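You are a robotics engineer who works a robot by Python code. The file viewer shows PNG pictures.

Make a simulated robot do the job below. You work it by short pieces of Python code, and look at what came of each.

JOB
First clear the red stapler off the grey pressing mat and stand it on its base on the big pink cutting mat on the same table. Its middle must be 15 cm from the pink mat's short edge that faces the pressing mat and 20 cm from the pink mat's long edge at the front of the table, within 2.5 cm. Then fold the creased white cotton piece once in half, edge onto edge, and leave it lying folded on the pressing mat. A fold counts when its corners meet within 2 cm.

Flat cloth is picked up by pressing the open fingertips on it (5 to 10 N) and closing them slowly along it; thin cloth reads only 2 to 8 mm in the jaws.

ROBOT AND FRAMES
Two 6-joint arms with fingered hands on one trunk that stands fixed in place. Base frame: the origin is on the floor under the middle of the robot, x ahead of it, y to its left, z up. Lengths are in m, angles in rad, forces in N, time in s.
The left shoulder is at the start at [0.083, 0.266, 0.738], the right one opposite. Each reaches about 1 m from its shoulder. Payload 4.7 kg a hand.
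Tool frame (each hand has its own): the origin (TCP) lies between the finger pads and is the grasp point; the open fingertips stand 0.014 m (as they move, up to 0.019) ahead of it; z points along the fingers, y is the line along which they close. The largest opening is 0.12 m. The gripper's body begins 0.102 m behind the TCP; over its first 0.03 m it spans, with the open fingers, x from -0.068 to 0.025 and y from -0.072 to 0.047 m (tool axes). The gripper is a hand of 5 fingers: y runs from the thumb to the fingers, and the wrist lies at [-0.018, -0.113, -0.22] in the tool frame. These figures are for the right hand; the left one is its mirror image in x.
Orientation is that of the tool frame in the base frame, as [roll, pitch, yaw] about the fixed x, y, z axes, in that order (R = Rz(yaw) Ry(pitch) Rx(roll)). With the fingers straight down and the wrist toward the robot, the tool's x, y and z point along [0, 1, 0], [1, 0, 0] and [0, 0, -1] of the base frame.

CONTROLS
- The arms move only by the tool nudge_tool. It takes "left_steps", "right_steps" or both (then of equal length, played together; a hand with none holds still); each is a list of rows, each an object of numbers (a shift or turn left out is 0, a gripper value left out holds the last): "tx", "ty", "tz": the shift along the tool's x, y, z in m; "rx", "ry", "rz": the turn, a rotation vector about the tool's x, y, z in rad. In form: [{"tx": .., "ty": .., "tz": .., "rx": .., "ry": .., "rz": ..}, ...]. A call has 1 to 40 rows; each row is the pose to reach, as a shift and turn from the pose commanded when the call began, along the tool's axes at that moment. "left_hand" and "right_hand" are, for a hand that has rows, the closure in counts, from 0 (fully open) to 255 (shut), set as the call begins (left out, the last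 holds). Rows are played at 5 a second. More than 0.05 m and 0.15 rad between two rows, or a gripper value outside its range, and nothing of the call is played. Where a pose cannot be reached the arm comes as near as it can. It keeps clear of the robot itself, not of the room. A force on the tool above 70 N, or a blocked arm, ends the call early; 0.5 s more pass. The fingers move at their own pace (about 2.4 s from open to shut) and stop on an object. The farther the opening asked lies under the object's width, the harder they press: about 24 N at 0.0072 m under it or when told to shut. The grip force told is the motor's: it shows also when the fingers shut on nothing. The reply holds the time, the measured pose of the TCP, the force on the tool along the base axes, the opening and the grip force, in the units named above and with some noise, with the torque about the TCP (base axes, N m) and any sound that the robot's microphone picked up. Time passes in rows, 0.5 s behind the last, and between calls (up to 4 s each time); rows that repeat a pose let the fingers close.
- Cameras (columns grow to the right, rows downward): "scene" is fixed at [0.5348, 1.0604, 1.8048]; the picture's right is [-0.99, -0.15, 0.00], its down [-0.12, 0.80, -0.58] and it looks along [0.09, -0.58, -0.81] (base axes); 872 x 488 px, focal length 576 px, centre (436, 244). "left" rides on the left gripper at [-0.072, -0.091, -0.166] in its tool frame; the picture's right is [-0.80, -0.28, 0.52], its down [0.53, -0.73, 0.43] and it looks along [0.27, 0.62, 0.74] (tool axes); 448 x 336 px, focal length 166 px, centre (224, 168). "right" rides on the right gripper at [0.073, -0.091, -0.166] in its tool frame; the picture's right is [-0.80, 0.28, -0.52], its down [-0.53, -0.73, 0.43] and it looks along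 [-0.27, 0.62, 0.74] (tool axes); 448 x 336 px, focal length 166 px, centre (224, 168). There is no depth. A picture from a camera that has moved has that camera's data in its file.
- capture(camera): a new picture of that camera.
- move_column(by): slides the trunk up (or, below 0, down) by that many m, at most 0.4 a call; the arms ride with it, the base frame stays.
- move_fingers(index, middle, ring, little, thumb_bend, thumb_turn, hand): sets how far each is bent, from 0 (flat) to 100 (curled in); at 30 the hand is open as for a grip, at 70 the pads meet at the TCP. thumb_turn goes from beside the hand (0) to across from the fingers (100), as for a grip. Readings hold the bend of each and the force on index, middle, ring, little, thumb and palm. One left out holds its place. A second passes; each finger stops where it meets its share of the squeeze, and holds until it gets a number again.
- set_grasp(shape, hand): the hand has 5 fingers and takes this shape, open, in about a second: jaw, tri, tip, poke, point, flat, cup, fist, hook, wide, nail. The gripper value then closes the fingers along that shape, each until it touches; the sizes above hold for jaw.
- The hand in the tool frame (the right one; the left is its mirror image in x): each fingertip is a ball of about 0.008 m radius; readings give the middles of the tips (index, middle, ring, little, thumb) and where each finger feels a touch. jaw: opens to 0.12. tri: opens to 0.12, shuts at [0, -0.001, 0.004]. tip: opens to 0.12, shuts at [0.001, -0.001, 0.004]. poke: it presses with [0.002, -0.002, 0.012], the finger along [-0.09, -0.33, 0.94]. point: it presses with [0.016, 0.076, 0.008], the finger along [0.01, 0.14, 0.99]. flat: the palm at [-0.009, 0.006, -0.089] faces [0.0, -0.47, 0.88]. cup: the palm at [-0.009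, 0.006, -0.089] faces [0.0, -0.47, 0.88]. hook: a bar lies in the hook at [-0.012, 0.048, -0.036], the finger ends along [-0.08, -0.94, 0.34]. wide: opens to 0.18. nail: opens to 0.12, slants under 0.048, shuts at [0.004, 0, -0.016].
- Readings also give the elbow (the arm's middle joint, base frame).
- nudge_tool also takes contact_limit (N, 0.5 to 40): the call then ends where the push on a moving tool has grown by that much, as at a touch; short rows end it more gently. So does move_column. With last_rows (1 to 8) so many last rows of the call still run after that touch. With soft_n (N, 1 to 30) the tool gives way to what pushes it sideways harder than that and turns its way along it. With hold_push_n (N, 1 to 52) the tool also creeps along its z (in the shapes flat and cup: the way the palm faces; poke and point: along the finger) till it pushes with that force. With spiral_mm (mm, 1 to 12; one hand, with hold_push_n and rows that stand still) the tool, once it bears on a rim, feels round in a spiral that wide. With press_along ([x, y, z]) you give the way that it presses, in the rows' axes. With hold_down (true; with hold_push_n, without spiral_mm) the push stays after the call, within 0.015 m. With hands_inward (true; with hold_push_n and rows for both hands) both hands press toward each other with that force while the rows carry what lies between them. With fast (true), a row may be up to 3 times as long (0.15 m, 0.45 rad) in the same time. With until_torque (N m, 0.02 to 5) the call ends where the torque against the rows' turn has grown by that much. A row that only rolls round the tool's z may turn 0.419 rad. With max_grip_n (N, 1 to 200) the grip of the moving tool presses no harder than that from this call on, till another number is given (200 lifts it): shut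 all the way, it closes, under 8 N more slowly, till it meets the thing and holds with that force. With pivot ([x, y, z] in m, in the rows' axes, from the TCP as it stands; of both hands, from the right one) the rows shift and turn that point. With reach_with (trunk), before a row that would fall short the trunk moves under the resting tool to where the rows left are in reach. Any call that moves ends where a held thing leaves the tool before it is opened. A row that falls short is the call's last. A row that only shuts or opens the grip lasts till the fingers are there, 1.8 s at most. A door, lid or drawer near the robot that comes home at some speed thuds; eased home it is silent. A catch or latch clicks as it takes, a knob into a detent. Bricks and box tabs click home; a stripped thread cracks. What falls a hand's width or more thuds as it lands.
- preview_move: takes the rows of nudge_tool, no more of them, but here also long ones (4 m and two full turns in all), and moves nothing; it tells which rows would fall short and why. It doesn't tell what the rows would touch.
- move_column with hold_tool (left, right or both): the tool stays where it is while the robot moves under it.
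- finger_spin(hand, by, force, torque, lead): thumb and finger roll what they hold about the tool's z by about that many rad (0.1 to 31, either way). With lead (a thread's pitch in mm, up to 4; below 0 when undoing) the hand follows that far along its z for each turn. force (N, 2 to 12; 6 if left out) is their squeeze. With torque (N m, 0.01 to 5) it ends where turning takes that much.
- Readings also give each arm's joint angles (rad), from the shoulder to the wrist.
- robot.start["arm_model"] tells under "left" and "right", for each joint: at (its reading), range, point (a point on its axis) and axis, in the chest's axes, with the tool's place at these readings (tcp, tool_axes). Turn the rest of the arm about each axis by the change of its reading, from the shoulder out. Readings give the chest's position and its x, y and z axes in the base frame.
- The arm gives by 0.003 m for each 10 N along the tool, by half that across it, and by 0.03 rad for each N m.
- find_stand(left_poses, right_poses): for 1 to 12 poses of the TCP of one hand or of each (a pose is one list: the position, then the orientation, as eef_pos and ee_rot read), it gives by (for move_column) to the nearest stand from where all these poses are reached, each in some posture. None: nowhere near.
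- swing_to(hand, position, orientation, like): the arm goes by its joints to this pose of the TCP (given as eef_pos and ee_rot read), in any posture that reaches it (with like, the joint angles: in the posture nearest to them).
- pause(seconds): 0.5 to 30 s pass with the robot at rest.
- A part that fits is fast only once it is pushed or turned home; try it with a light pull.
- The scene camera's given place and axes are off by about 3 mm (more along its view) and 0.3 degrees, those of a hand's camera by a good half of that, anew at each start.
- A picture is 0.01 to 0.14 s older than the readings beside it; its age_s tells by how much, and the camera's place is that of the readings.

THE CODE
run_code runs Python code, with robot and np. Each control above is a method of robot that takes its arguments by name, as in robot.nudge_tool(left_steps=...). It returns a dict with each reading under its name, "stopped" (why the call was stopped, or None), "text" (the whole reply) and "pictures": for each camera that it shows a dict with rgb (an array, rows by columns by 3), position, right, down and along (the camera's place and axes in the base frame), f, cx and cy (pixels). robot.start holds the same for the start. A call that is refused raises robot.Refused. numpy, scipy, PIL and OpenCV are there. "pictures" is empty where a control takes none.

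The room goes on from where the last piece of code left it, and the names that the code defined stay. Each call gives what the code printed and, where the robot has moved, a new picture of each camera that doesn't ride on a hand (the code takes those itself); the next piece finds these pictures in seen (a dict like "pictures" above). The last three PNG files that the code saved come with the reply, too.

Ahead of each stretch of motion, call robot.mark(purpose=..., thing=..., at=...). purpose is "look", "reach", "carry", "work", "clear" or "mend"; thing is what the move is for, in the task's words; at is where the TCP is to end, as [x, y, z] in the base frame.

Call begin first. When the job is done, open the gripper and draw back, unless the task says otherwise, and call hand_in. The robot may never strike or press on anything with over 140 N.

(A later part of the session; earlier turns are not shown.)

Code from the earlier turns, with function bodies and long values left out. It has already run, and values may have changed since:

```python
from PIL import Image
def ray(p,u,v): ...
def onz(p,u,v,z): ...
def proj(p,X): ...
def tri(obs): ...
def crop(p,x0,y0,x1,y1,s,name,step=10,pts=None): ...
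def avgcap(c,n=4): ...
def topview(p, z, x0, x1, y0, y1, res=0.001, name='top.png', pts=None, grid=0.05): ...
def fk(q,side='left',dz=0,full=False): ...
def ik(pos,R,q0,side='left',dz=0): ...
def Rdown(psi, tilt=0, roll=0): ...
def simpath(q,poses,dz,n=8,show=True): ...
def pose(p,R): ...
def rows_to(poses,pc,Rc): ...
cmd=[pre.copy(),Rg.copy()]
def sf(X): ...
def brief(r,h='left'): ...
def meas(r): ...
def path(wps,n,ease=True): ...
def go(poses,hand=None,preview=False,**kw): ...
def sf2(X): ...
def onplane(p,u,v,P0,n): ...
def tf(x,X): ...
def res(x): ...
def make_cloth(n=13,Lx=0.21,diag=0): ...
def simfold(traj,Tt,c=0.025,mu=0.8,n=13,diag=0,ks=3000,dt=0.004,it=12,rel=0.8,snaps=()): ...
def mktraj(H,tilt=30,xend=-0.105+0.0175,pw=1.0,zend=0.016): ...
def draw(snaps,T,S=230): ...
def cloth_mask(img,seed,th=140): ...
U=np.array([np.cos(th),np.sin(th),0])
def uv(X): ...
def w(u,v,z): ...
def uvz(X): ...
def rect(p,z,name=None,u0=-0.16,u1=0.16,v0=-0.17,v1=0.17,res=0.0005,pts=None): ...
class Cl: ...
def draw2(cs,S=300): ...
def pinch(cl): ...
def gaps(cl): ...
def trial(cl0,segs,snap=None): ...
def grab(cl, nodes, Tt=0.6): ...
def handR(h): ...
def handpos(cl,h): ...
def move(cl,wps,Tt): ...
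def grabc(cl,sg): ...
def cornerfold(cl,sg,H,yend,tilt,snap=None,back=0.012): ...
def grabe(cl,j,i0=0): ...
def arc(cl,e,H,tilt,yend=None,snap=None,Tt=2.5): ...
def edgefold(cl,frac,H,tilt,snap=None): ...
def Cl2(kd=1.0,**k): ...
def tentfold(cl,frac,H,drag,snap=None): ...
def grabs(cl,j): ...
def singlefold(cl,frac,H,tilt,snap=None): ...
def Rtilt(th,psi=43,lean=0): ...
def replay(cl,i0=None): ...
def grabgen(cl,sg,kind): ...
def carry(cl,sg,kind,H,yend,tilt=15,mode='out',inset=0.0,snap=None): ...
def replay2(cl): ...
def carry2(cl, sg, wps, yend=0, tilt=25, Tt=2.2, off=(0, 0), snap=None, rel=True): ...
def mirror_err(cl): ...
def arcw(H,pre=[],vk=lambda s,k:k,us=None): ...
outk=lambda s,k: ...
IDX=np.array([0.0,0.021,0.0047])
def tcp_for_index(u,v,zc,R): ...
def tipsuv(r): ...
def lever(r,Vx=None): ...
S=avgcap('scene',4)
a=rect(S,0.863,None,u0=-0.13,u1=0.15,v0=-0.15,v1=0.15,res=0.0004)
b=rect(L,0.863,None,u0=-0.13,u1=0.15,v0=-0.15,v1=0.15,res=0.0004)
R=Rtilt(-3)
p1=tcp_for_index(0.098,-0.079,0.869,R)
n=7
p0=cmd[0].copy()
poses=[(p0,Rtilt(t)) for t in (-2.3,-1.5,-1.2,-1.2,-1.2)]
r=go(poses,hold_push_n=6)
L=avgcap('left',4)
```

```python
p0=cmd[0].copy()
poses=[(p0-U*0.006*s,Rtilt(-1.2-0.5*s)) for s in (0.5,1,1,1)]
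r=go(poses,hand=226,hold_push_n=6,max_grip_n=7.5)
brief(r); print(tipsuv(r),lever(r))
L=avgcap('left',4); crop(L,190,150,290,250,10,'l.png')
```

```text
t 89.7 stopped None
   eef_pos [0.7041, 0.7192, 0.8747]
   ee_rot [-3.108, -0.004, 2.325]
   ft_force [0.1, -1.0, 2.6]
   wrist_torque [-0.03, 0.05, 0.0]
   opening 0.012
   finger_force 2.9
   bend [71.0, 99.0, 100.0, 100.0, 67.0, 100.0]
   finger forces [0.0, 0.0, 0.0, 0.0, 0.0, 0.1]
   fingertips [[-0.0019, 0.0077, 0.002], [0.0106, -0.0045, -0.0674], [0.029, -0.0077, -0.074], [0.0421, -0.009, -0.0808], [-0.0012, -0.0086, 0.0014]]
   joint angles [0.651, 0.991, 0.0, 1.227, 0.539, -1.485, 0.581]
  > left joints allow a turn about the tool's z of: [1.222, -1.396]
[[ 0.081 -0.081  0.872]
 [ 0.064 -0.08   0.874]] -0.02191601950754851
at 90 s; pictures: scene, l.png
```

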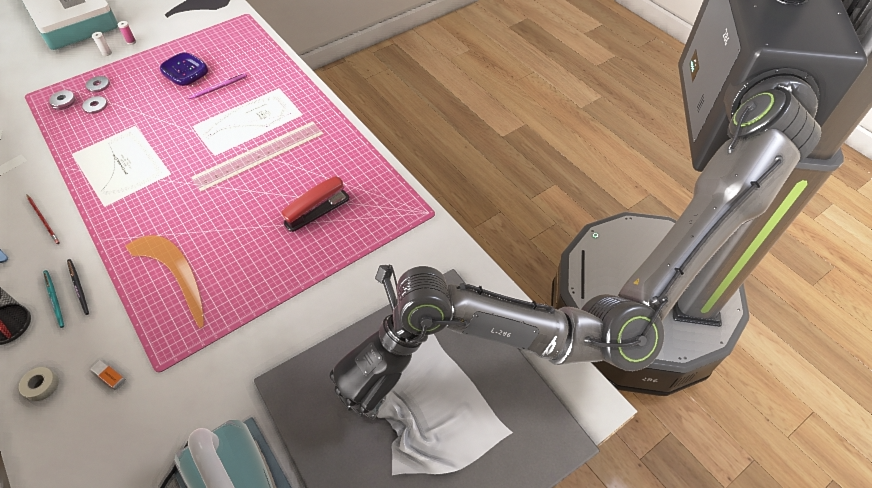

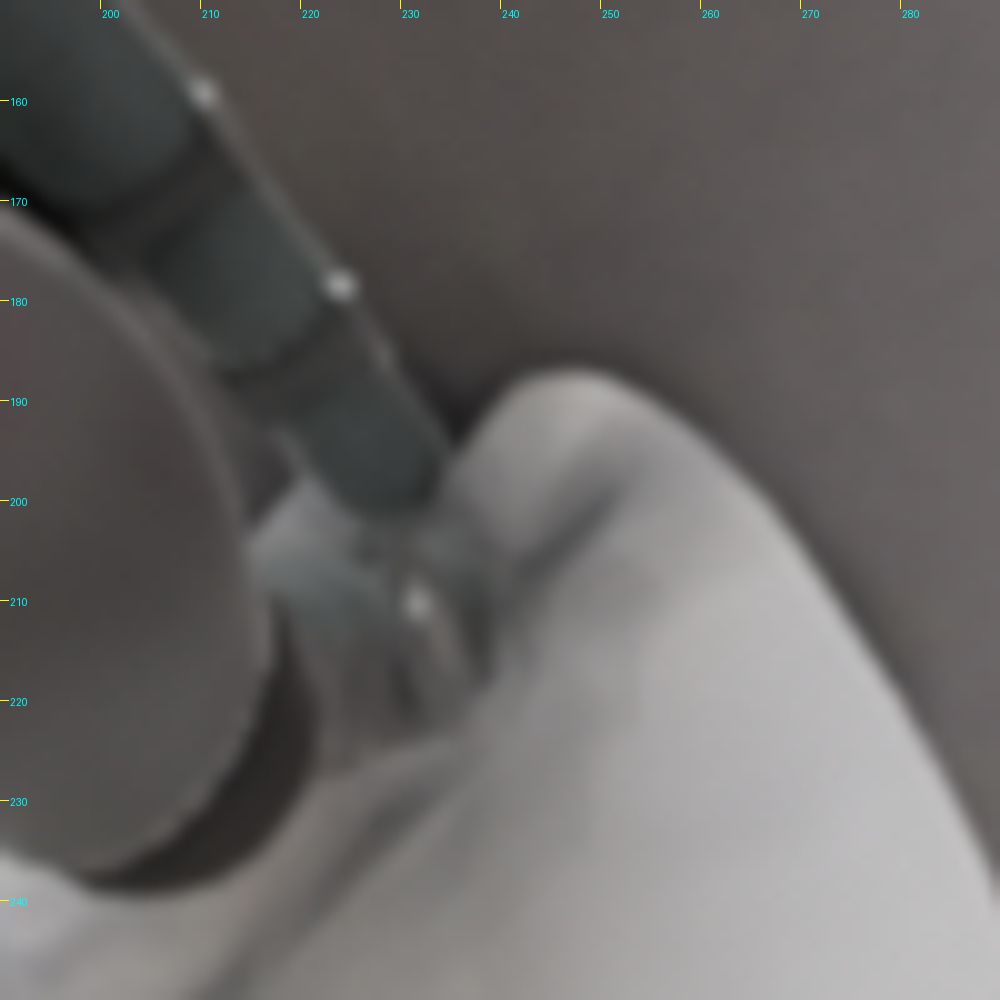

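```python
S=avgcap('scene',6)
L=avgcap('left',6)
crop(S,340,370,440,450,12,'s.png')
crop(L,170,150,290,250,10,'l.png')
print(r['text'])
```

```text
t: 89.7
left_eef_pos: [0.7041, 0.7192, 0.8747]
left_ee_rot: [-3.108, -0.004, 2.325]
left_ft_force: [0.1, -1.0, 2.6]
left_mean force: [-0.16, -0.31, 3.01]
left_wrist_torque: [-0.03, 0.05, 0.0]
left_opening: 0.012
left_finger_force: 2.9
left_shape: tip
left_bend: [71.0, 99.0, 100.0, 100.0, 67.0, 100.0]
left_finger forces: [0.0, 0.0, 0.0, 0.0, 0.0, 0.1]
left_fingertips: [[-0.0019, 0.0077, 0.002], [0.0106, -0.0045, -0.0674], [0.029, -0.0077, -0.074], [0.0421, -0.009, -0.0808], [-0.0012, -0.0086, 0.0014]]
left_joint angles: [0.651, 0.991, 0.0, 1.227, 0.539, -1.485, 0.581]
left_elbow: [0.3112, 0.5966, 0.9879]
right_eef_pos: [0.7085, 0.0183, 1.4276]
right_ee_rot: [-3.141, 0.002, 1.57]
right_ft_force: [0.2, 0.5, 0.0]
right_mean force: [-0.26, -0.13, 0.28]
right_wrist_torque: [-0.01, 0.02, 0.01]
right_opening: 0.1198
right_finger_force: 0.0
right_shape: jaw
right_bend: [30.0, 30.0, 30.0, 30.0, 30.0, 97.0]
right_finger forces: [0.0, 0.0, 0.1, 0.0, 0.0, 0.0]
right_fingertips: [[0.0068, 0.0678, 0.0042], [-0.0129, 0.0678, 0.0048], [-0.0327, 0.0693, 0.0001], [-0.0516, 0.0672, -0.0224], [-0.0001, -0.0687, 0.0039]]
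right_joint angles: [2.143, 0.162, 0.0, 0.572, 0.244, -2.0, 0.429]
right_elbow: [0.4264, -0.1218, 1.3943]
left joints allow a turn about the tool's z of: [1.222, -1.396]
trunk travel left (down, up): [-0.611, 0.329]
chest position: [0.0044, 0.0025, 1.1336]
chest axes: [[1.0, 0.0, -0.0044], [0.0, 1.0, -0.0024], [0.0044, 0.0024, 1.0]]
at 90 s; pictures: s.png, l.png
```

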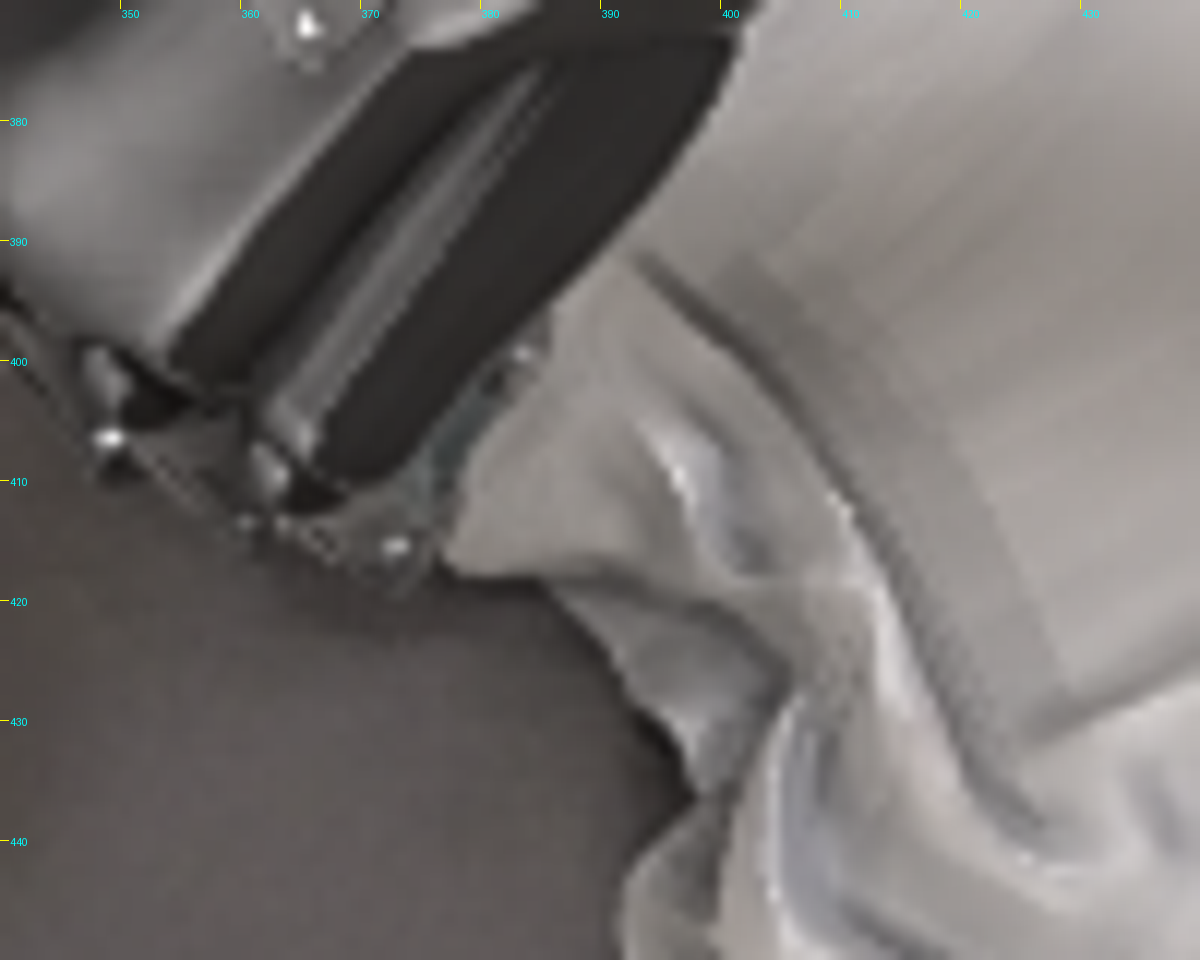

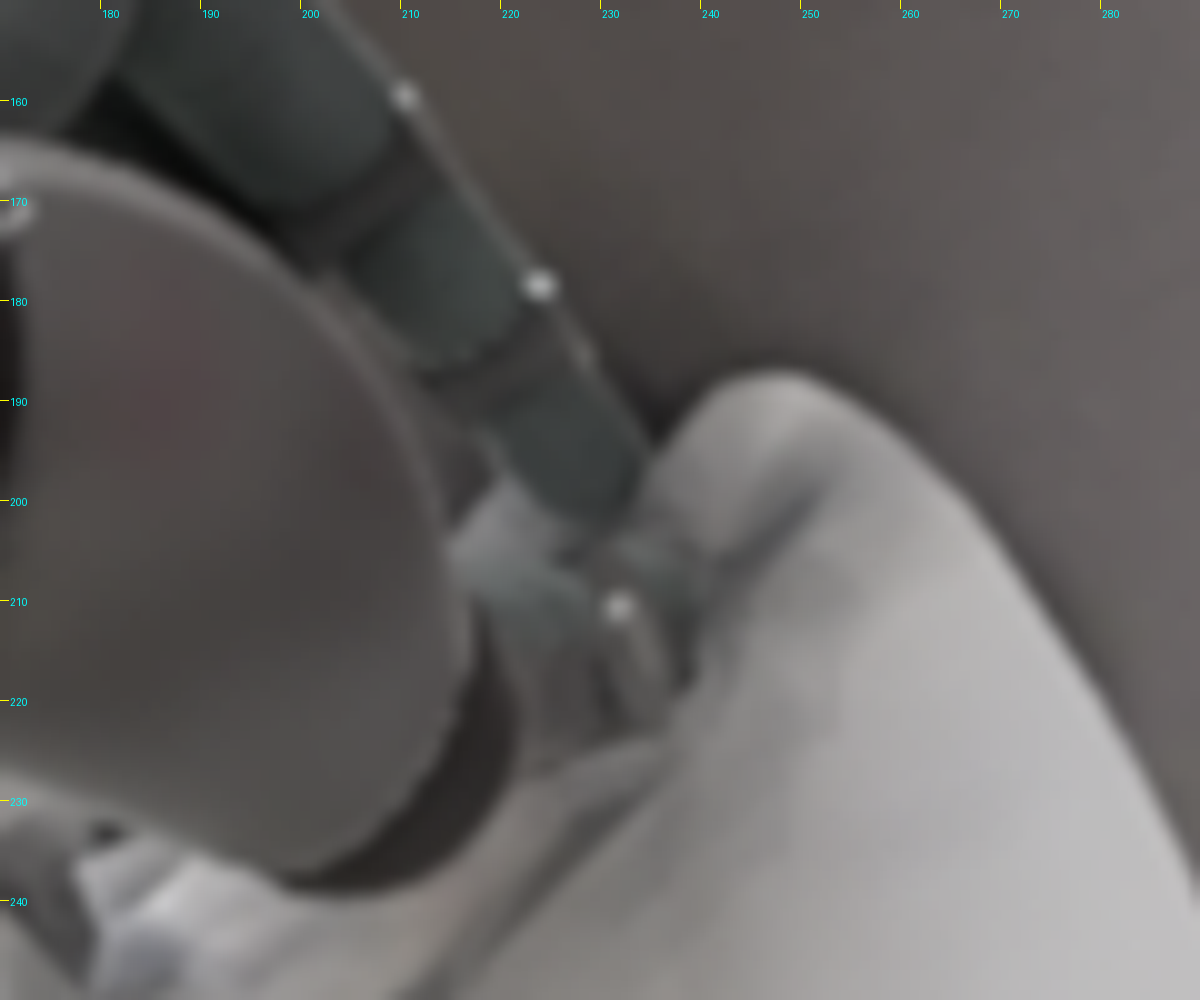

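```python
p0=cmd[0].copy(); R0=cmd[1].copy()
poses=[(p0,R0)]*3+[(p0+[0,0,h]-U*h*0.5,R0) for h in (0.003,0.009,0.016,0.022)]
r=go(poses,hand=255,max_grip_n=7.5)
brief(r); print(tipsuv(r))
L=avgcap('left',4); crop(L,170,150,290,250,10,'l.png')
S=avgcap('scene',4); crop(S,320,300,560,488,5,'s.png')
```

```text
t 92.4 stopped stopped in row 7 (left hand): the held thing left the tool; the commanded pose is now the measured one
   eef_pos [0.6982, 0.7143, 0.8872]
   ee_rot [-3.106, -0.004, 2.323]
   ft_force [-0.2, 0.4, -0.4]
   wrist_torque [-0.03, 0.04, 0.02]
   opening 0.0
   finger_force 4.0
   bend [68.0, 93.0, 95.0, 96.0, 70.0, 100.0]
   finger forces [0.0, 0.1, 0.1, 0.0, 0.1, 0.0]
   fingertips [[-0.0021, 0.007, 0.006], [0.0101, -0.0051, -0.0562], [0.0302, -0.0093, -0.066], [0.0429, -0.0096, -0.0742], [-0.0002, -0.0083, 0.0038]]
   joint angles [0.649, 1.009, 0.0, 1.264, 0.557, -1.52, 0.595]
  > left joints allow a turn about the tool's z of: [1.222, -1.396]
  > stopped in row 7 (left hand): the held thing left the tool; the commanded pose is now the measured one
[[ 0.072 -0.08   0.881]
 [ 0.057 -0.079  0.884]]
at 92 s; pictures: scene, l.png, s.png
```

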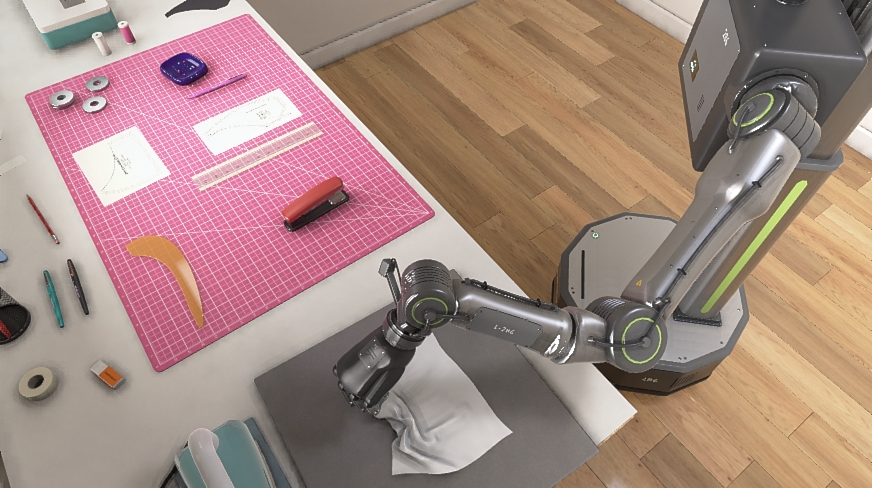

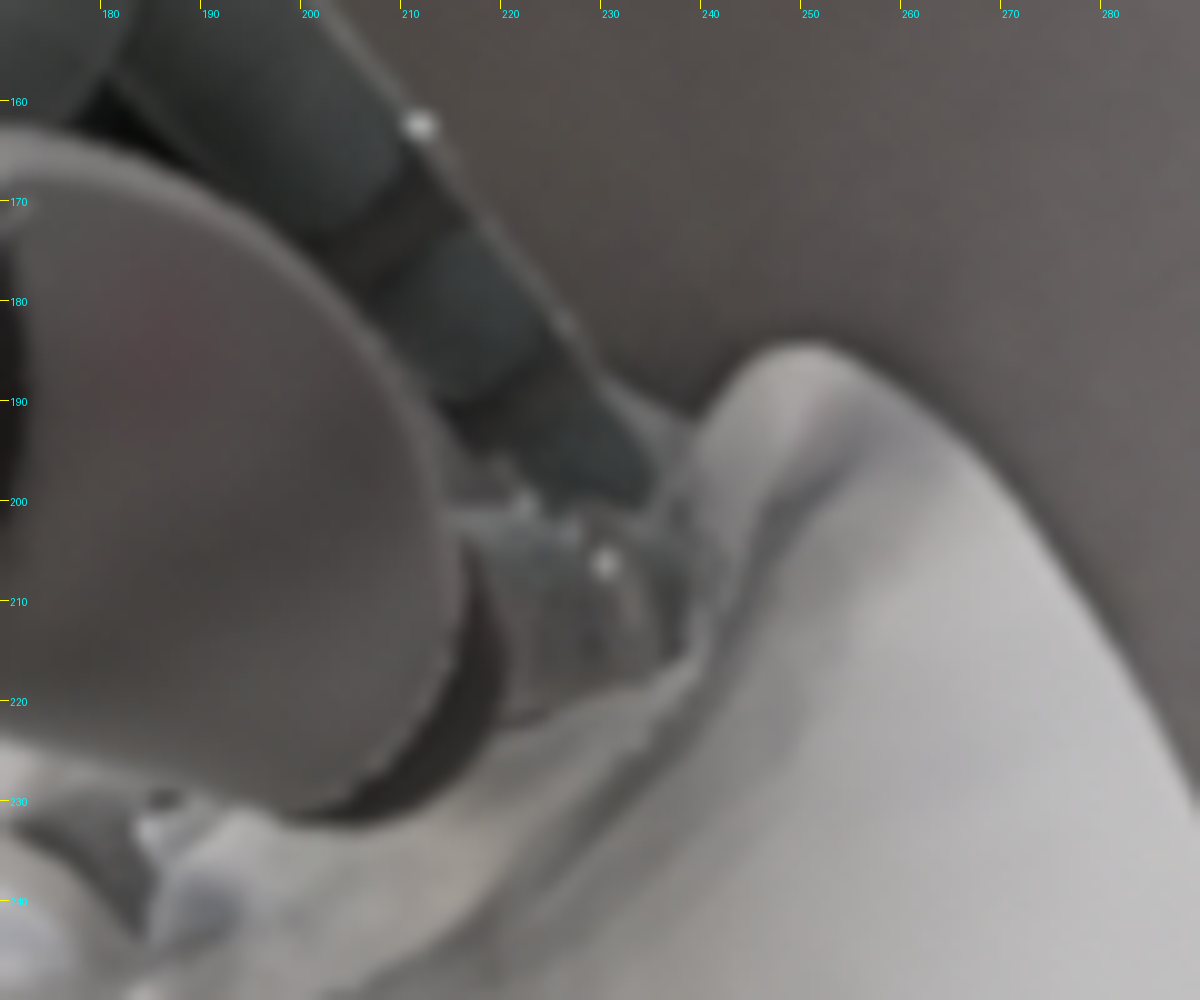

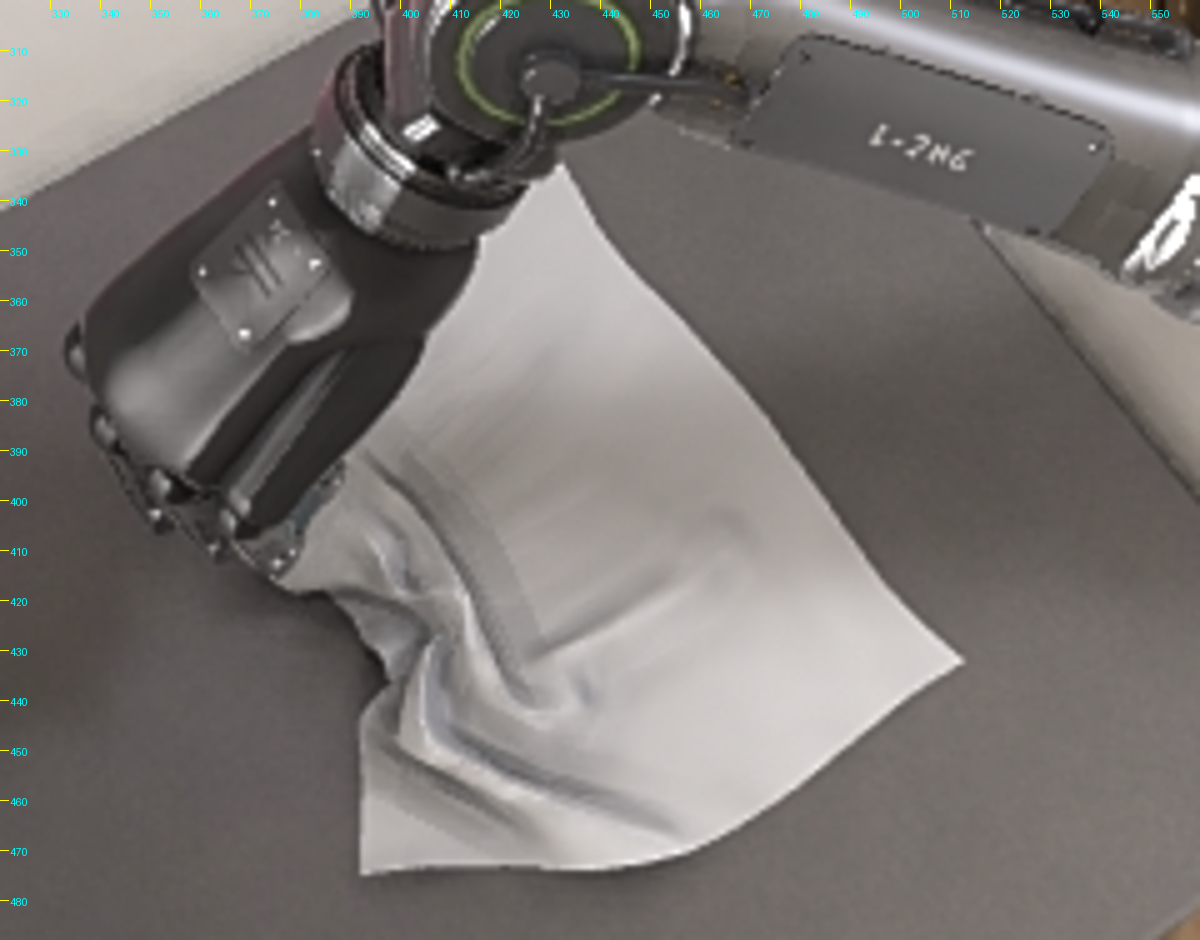

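```python
L0=L;S0=S
p0=cmd[0].copy()
poses=[(p0+[0,0,h]-U*h*0.6,Rtilt(-2+h*200)) for h in (0.005,0.011,0.016)]
r=go(poses)
brief(r); print(tipsuv(r))
L=avgcap('left',4); crop(L,170,150,290,250,10,'l.png')
S=avgcap('scene',4); crop(S,320,300,560,488,5,'s.png')
```

```text
t 93.7 stopped None
   eef_pos [0.6901, 0.7073, 0.9042]
   ee_rot [3.116, 0.0, 2.323]
   ft_force [-0.1, 0.1, 0.4]
   wrist_torque [-0.01, 0.0, -0.04]
   opening 0.0
   finger_force 7.4
   bend [70.0, 100.0, 100.0, 100.0, 70.0, 100.0]
   finger forces [0.1, 0.1, 0.0, 0.0, 0.1, 0.0]
   fingertips [[-0.002, 0.0052, 0.0054], [0.0101, -0.0038, -0.0682], [0.0292, -0.0069, -0.0769], [0.0447, -0.0075, -0.0835], [0.0007, -0.0067, 0.0027]]
   joint angles [0.602, 1.038, 0.0, 1.379, 0.557, -1.524, 0.661]
  > left joints allow a turn about the tool's z of: [1.571, -1.571]
[[ 0.06  -0.08   0.899]
 [ 0.048 -0.077  0.901]]
at 94 s; pictures: scene, l.png, s.png
```

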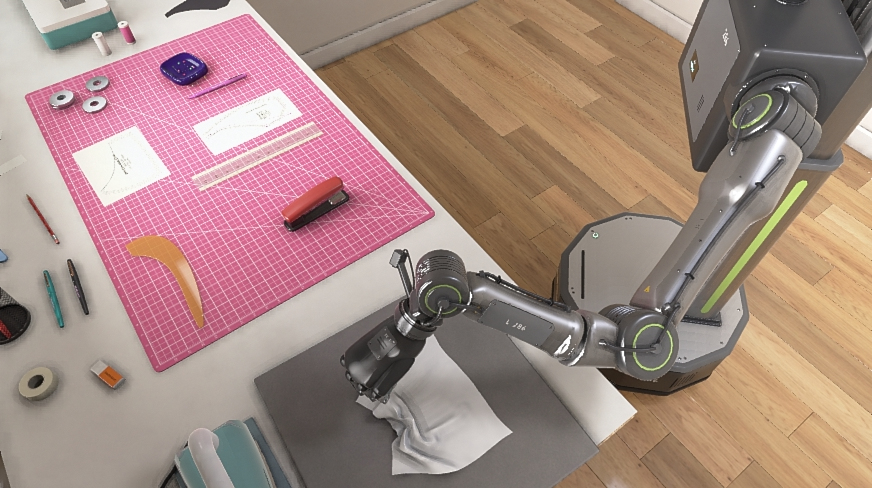

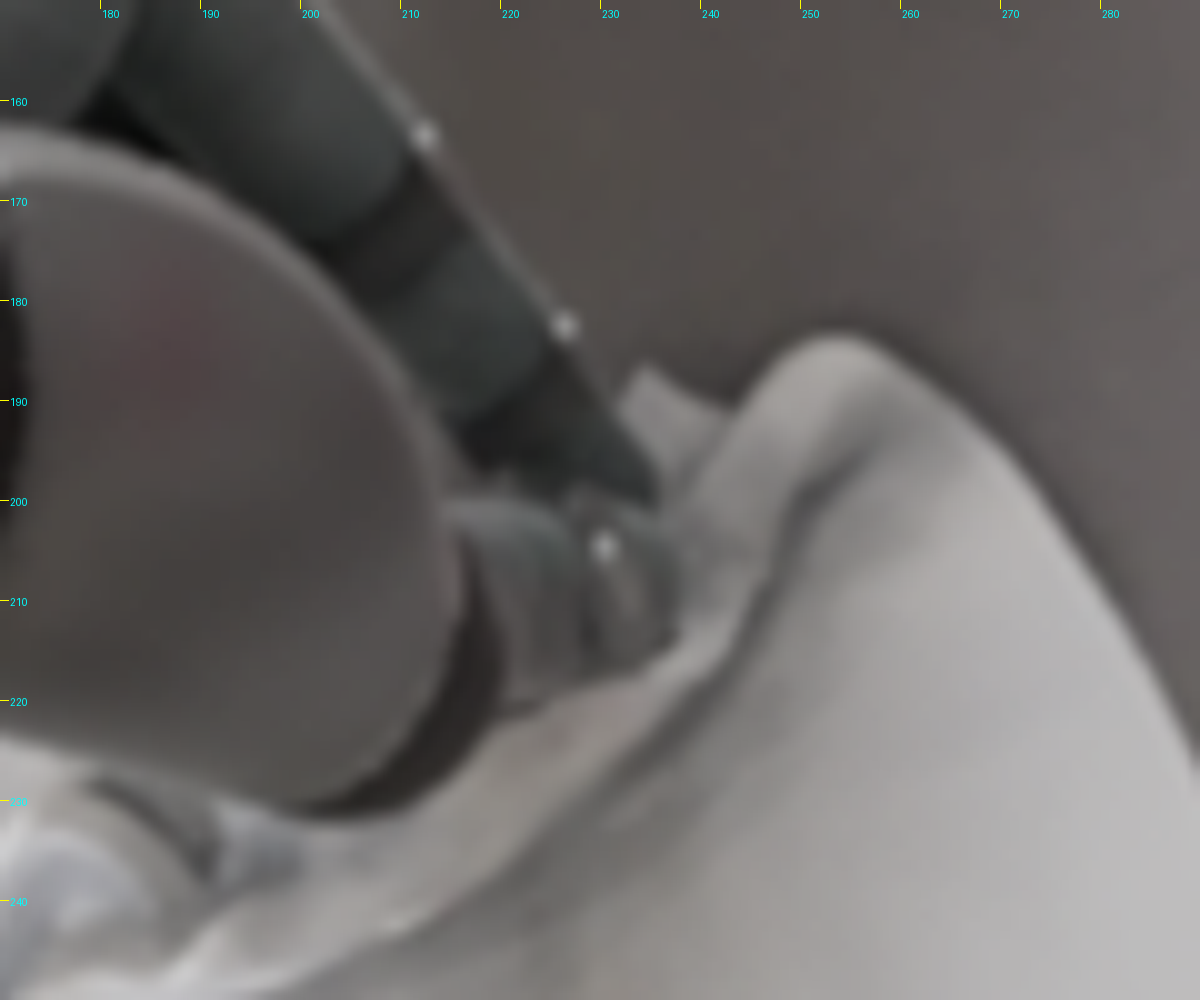

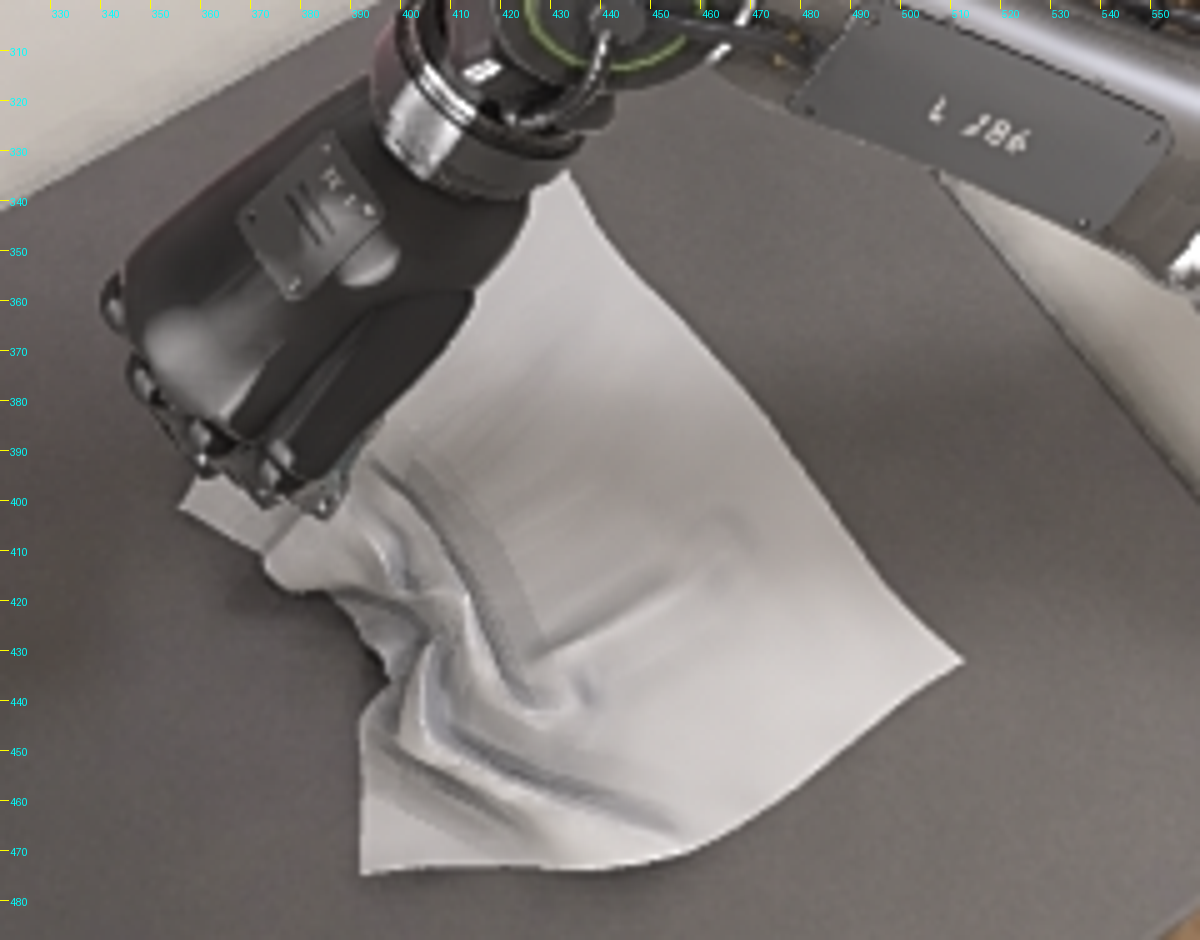

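```python
S=avgcap('scene',8); L=avgcap('left',8)
a=rect(S,0.863,None,u0=-0.02,u1=0.14,v0=-0.15,v1=0.0,res=0.0002)
b=rect(L,0.863,None,u0=-0.02,u1=0.14,v0=-0.15,v1=0.0,res=0.0002)
Image.fromarray(np.hstack([a,b])).save('r.png')
crop(S,345,380,415,440,16,'s.png',step=5)
print(uvz(onz(S,355.5,401.8,0.863)),uvz(onz(L,234.5,186.5,0.863)),uvz(tri([(S,355.5,401.8),(L,234.5,186.5)])[0]) if isinstance(tri([(S,355.5,401.8),(L,234.5,186.5)]),tuple) else uvz(tri([(S,355.5,401.8),(L,234.5,186.5)])))
```

```text
[ 0.097 -0.08   0.863] [ 0.097 -0.08   0.863] [ 0.097 -0.08   0.863]
at 94 s; pictures: r.png, s.png
```

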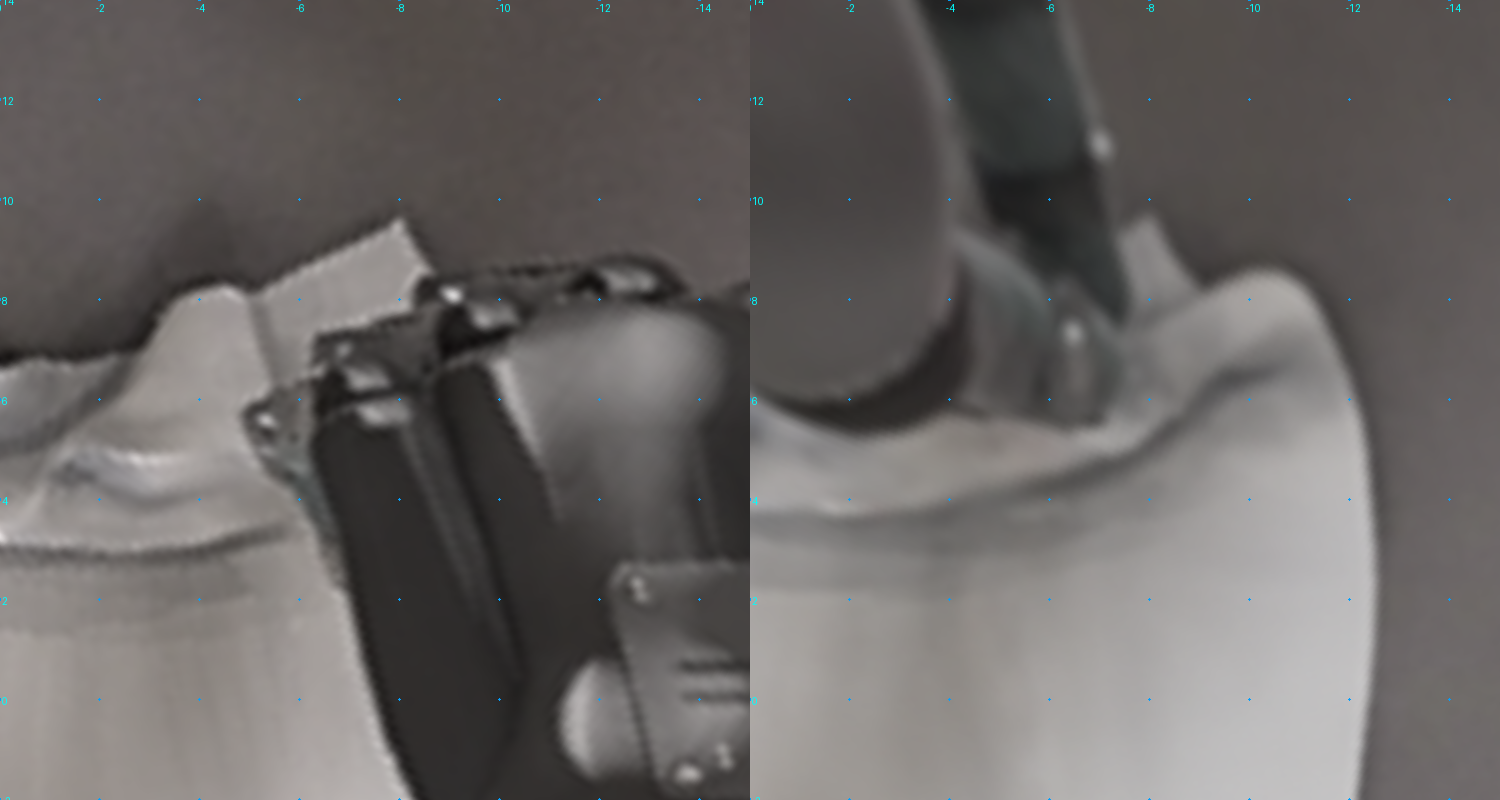

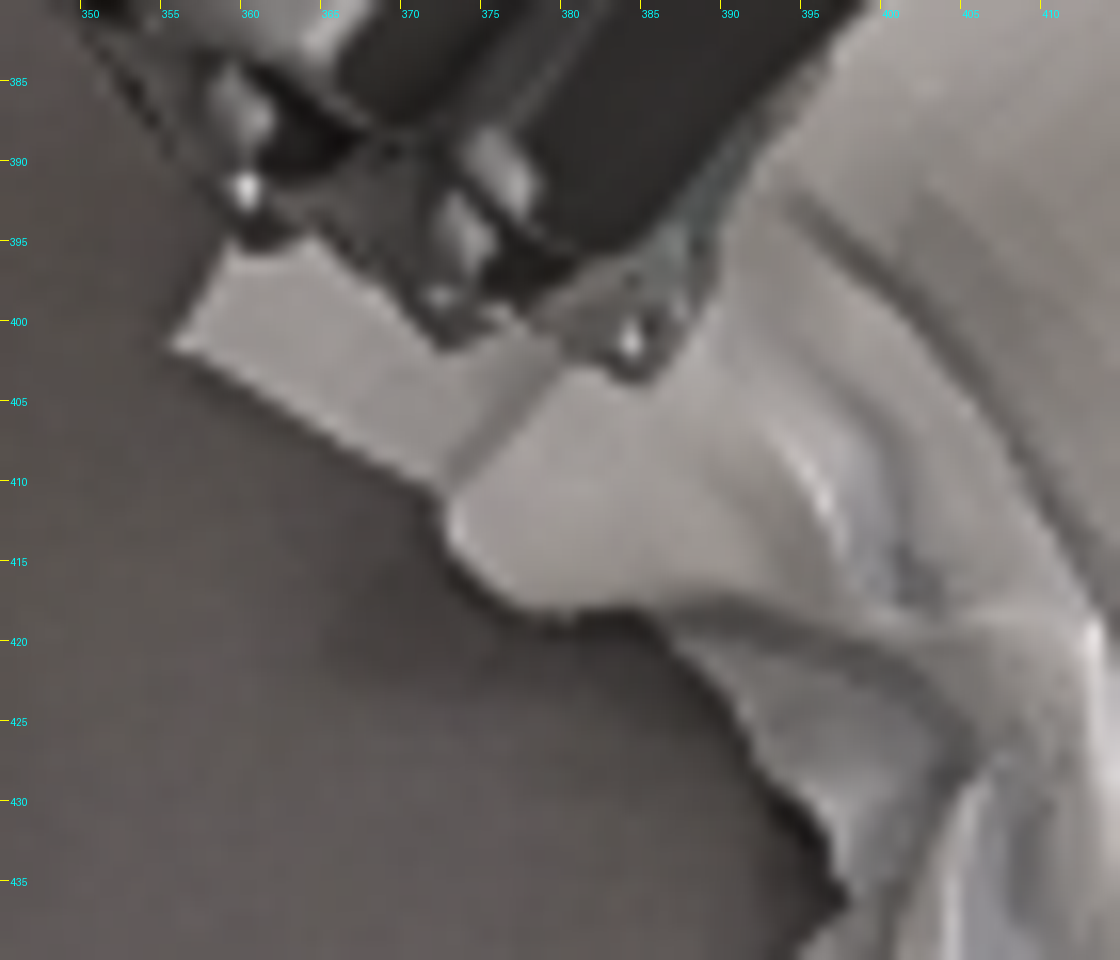

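```python
print('c1',uvz(onz(S,433.6,333.6,0.863)),'c3',uvz(onz(S,512.8,432.3,0.863)),'c4',uvz(onz(S,392,475,0.863)))
print(IDX)
IDX2=np.array([0.0002,0.0265,0.0049])
def tcpi(u,v,zc,R): return w(u,v,zc)-R@IDX2
for nm,p,R in [('touch',tcpi(0.090,-0.076,0.8725,Rtilt(-5,38)),Rtilt(-5,38)),('drag end',tcpi(0.122,-0.106,0.8725,Rtilt(-3,18)),Rtilt(-3,18))]+[('rel %d %d'%(th,ps),w(-0.085,-0.105,0.885),Rtilt(th,ps)) for th in (10,25,35) for ps in (43,55,68)]:
    t=robot.preview_move(left_steps=rows_to([(p,R)],cmd[0],cmd[1]))['text']
    print(nm,np.round(p,3),t[:260].replace('\n',' | '))
```

```text
c1 [-0.083 -0.111  0.863] c3 [-0.09   0.109  0.863] c4 [0.108 0.055 0.863]
[0.    0.021 0.005]
touch [0.694 0.717 0.88 ] every row is in reach | left fingertips at the last pose, as now bent (base frame): [[0.699, 0.717, 0.875], [0.689, 0.725, 0.949], [0.676, 0.739, 0.957], [0.667, 0.751, 0.964], [0.689, 0.712, 0.878]]
drag end [0.734 0.724 0.879] every row is in reach | left fingertips at the last pose, as now bent (base frame): [[0.739, 0.723, 0.874], [0.73, 0.733, 0.948], [0.722, 0.75, 0.956], [0.717, 0.765, 0.963], [0.727, 0.722, 0.877]]
rel 10 43 [0.606 0.592 0.885] every row is in reach | left fingertips at the last pose, as now bent (base frame): [[0.612, 0.594, 0.881], [0.588, 0.588, 0.952], [0.572, 0.599, 0.959], [0.56, 0.609, 0.966], [0.602, 0.587, 0.881]]
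rel 10 55 [0.606 0.592 0.885] every row is in reach | left fingertips at the last pose, as now bent (base frame): [[0.611, 0.595, 0.881], [0.589, 0.584, 0.952], [0.571, 0.591, 0.959], [0.558, 0.599, 0.966], [0.603, 0.586, 0.881]]
rel 10 68 [0.606 0.592 0.885] left hand would fall short: row 1 (row 1: joint 5 at its end (1 is at the shoulder); short by 0.013 m and 0.035 rad; the last pose is in reach with the trunk moved by 0.05 m; with reach_with the robot looks for a place from which the rows are in reach) | left fi
rel 25 43 [0.606 0.592 0.885] every row is in reach | left fingertips at the last pose, as now bent (base frame): [[0.613, 0.595, 0.882], [0.575, 0.576, 0.945], [0.558, 0.586, 0.951], [0.546, 0.595, 0.958], [0.603, 0.588, 0.879]]
rel 25 55 [0.606 0.592 0.885] every row is in reach | left fingertips at the last pose, as now bent (base frame): [[0.612, 0.596, 0.882], [0.579, 0.57, 0.945], [0.56, 0.576, 0.951], [0.546, 0.582, 0.958], [0.604, 0.587, 0.879]]
rel 25 68 [0.606 0.592 0.885] every row is in reach | left fingertips at the last pose, as now bent (base frame): [[0.611, 0.597, 0.882], [0.585, 0.565, 0.945], [0.565, 0.566, 0.951], [0.55, 0.569, 0.958], [0.605, 0.587, 0.879]]
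rel 35 43 [0.606 0.592 0.885] every row is in reach | left fingertips at the last pose, as now bent (base frame): [[0.613, 0.595, 0.884], [0.568, 0.569, 0.939], [0.55, 0.578, 0.944], [0.537, 0.587, 0.949], [0.604, 0.589, 0.878]]
rel 35 55 [0.606 0.592 0.885] every row is in reach | left fingertips at the last pose, as now bent (base frame): [[0.612, 0.596, 0.884], [0.574, 0.562, 0.939], [0.554, 0.567, 0.944], [0.539, 0.572, 0.949], [0.604, 0.588, 0.878]]
rel 35 68 [0.606 0.592 0.885] every row is in reach | left fingertips at the last pose, as now bent (base frame): [[0.611, 0.597, 0.884], [0.581, 0.555, 0.939], [0.561, 0.556, 0.944], [0.545, 0.558, 0.949], [0.605, 0.588, 0.878]]
at 94 s; pictures: scene
```

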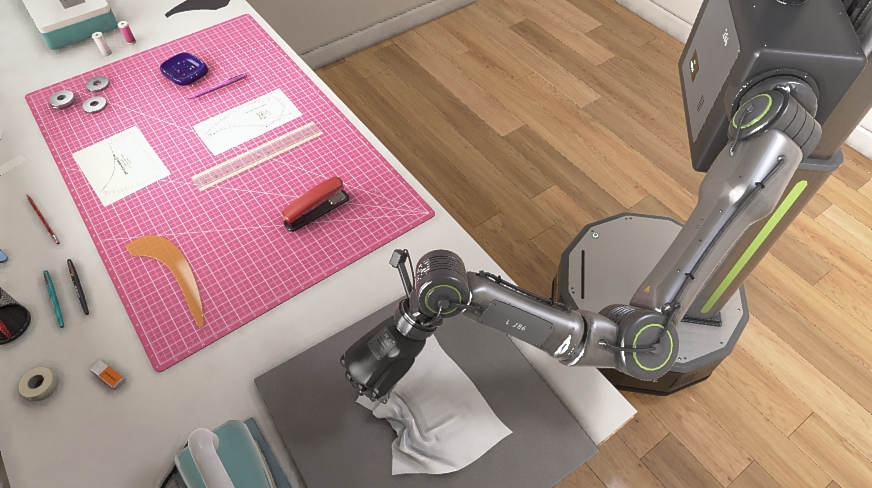

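```python
R=Rtilt(-7,43)
ph=tcpi(0.0885,-0.0755,0.879,R); pe=tcpi(0.0885,-0.0755,0.868,R)
robot.mark(purpose='mend',thing='white cotton piece (far right corner)',at=[float(x) for x in tcpi(0.0885,-0.0755,0.8725,R)])
r=go(path([(ph+[0,0,0.012],R),(ph,R)],6),hand=185)
print(tipsuv(r), r['left_fingertips'][0], r['left_opening'])
p0=cmd[0].copy(); n=7
r=go([(p0+(pe-p0)*(i+1)/n,R) for i in range(n)],contact_limit=3)
brief(r); print(tipsuv(r),lever(r))
L=avgcap('left',4); crop(L,170,150,290,250,10,'l.png')
```

```text
[[ 0.085 -0.075  0.88 ]
 [ 0.034 -0.075  0.887]] [-0.0003, 0.0249, 0.005] 0.0312
t 97.5 stopped stopped in row 7 (left hand): the force on the tool changed by as much as was asked; the commanded pose now lies on the row's line, as far along as the tool got
   eef_pos [0.6938, 0.714, 0.8798]
   ee_rot [-3.025, 0.0, 2.323]
   ft_force [-0.3, 0.4, 1.9]
   wrist_torque [0.05, 0.0, -0.01]
   opening 0.0319
   finger_force 0.0
   bend [59.0, 93.0, 95.0, 96.0, 60.0, 100.0]
   finger forces [1.1, 0.0, 0.1, 0.0, 0.1, 0.0]
   fingertips [[-0.0002, 0.0239, 0.0055], [0.0111, -0.0043, -0.0561], [0.0299, -0.0079, -0.0657], [0.0446, -0.0098, -0.0724], [-0.0006, -0.0265, 0.0043]]
   joint angles [0.684, 1.002, 0.0, 1.185, 0.59, -1.552, 0.552]
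  > left_touch: [[-0.0037, 0.0257, 0.0147], -, -, -, -]
  > left joints allow a turn about the tool's z of: [1.222, -1.222]
  > stopped in row 7 (left hand): the force on the tool changed by as much as was asked; the commanded pose now lies on the row's line, as far along as the tool got
[[ 0.085 -0.076  0.872]
 [ 0.035 -0.076  0.879]] 0.017980250178816836
at 97 s; pictures: scene, l.png
```

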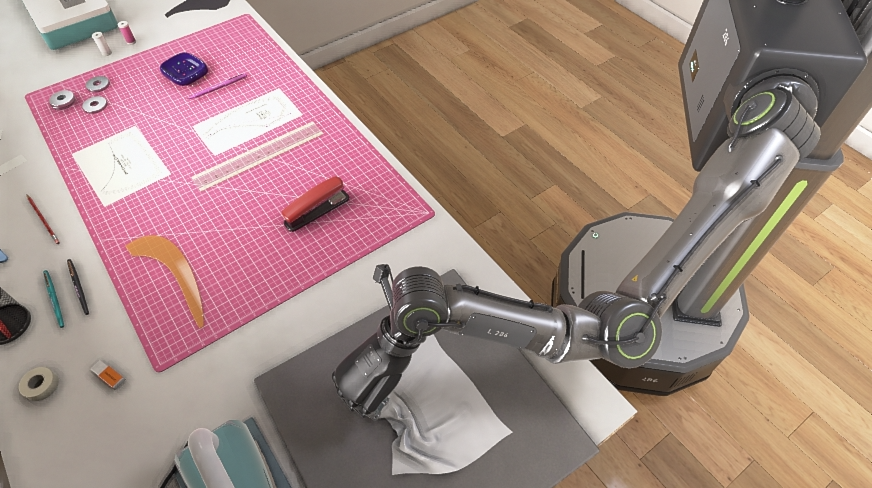

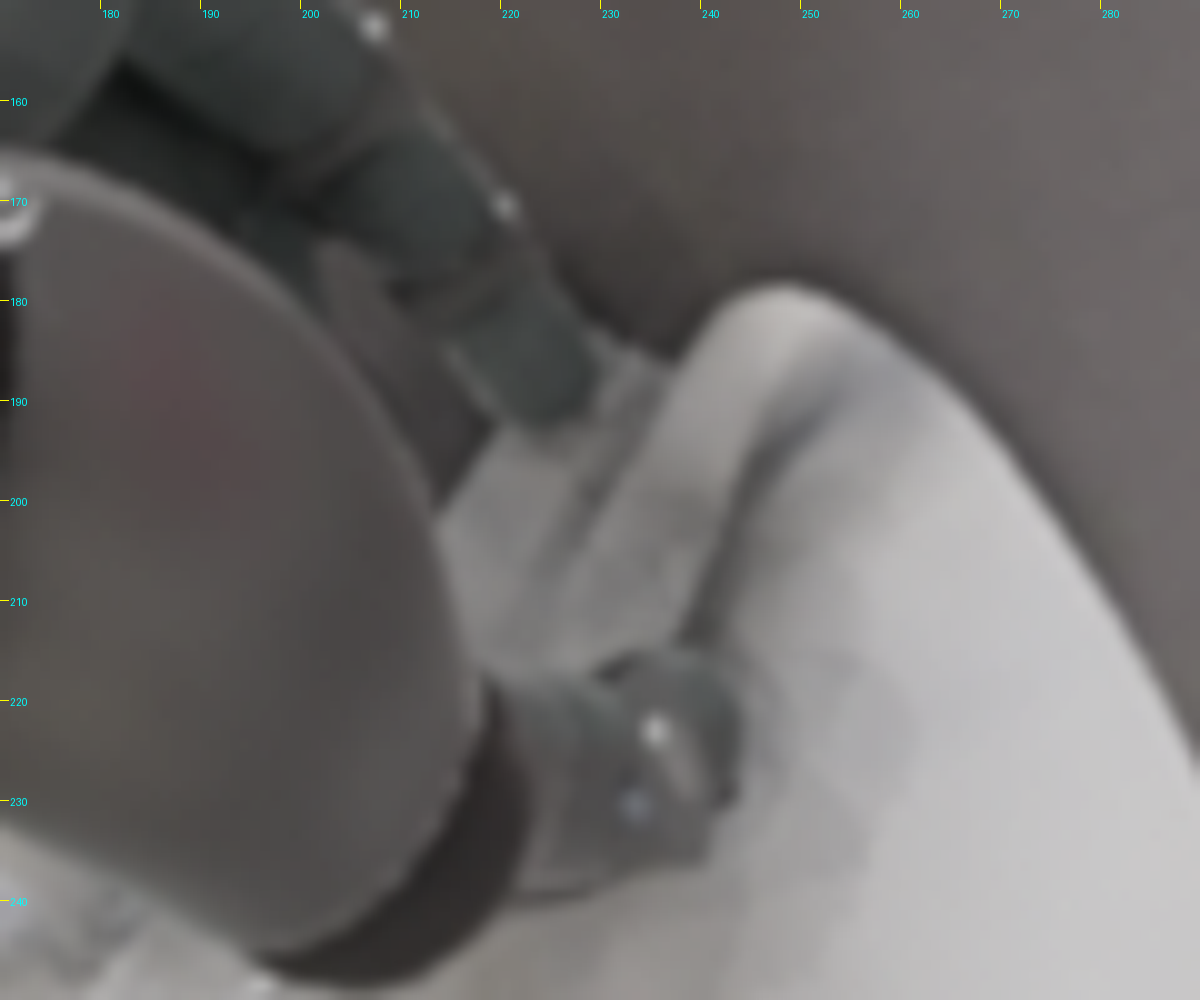

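```python
pm,Rm=meas(r)
pi_=pm+Rm@np.array(r['left_fingertips'][0]); I3=np.array(r['left_fingertips'][0])
robot.mark(purpose='work',thing='white cotton piece (far right corner)',at=[float(x) for x in pm-U*0.01-[0,0,0.004]])
poses=[(pi_-Rtilt(t)@I3,Rtilt(t)) for t in (-5.2,-3.4,-2,-1.5,-1.5)]
r=go(poses,hold_push_n=7)
brief(r); print(tipsuv(r),lever(r))
L=avgcap('left',4); crop(L,170,150,290,250,10,'l.png')
```

```text
t 98.7 stopped None
   eef_pos [0.692, 0.7127, 0.876]
   ee_rot [-3.118, 0.002, 2.323]
   ft_force [0.8, 0.3, 6.0]
   wrist_torque [0.13, -0.14, -0.01]
   opening 0.0332
   finger_force 0.1
   bend [59.0, 93.0, 95.0, 96.0, 60.0, 100.0]
   finger forces [3.2, 0.0, 0.1, 0.0, 0.0, 0.0]
   fingertips [[-0.0002, 0.0247, 0.0041], [0.0111, -0.0043, -0.0561], [0.0299, -0.0079, -0.0657], [0.0446, -0.0098, -0.0724], [-0.0006, -0.0265, 0.0043]]
   joint angles [0.613, 1.011, 0.0, 1.293, 0.56, -1.497, 0.618]
  > left_touch: [[-0.0035, 0.0269, 0.014], -, -, -, -]
  > left joints allow a turn about the tool's z of: [1.396, -1.396]
[[ 0.084 -0.075  0.871]
 [ 0.033 -0.076  0.872]] 0.031837991936361984
at 99 s; pictures: scene, l.png
```

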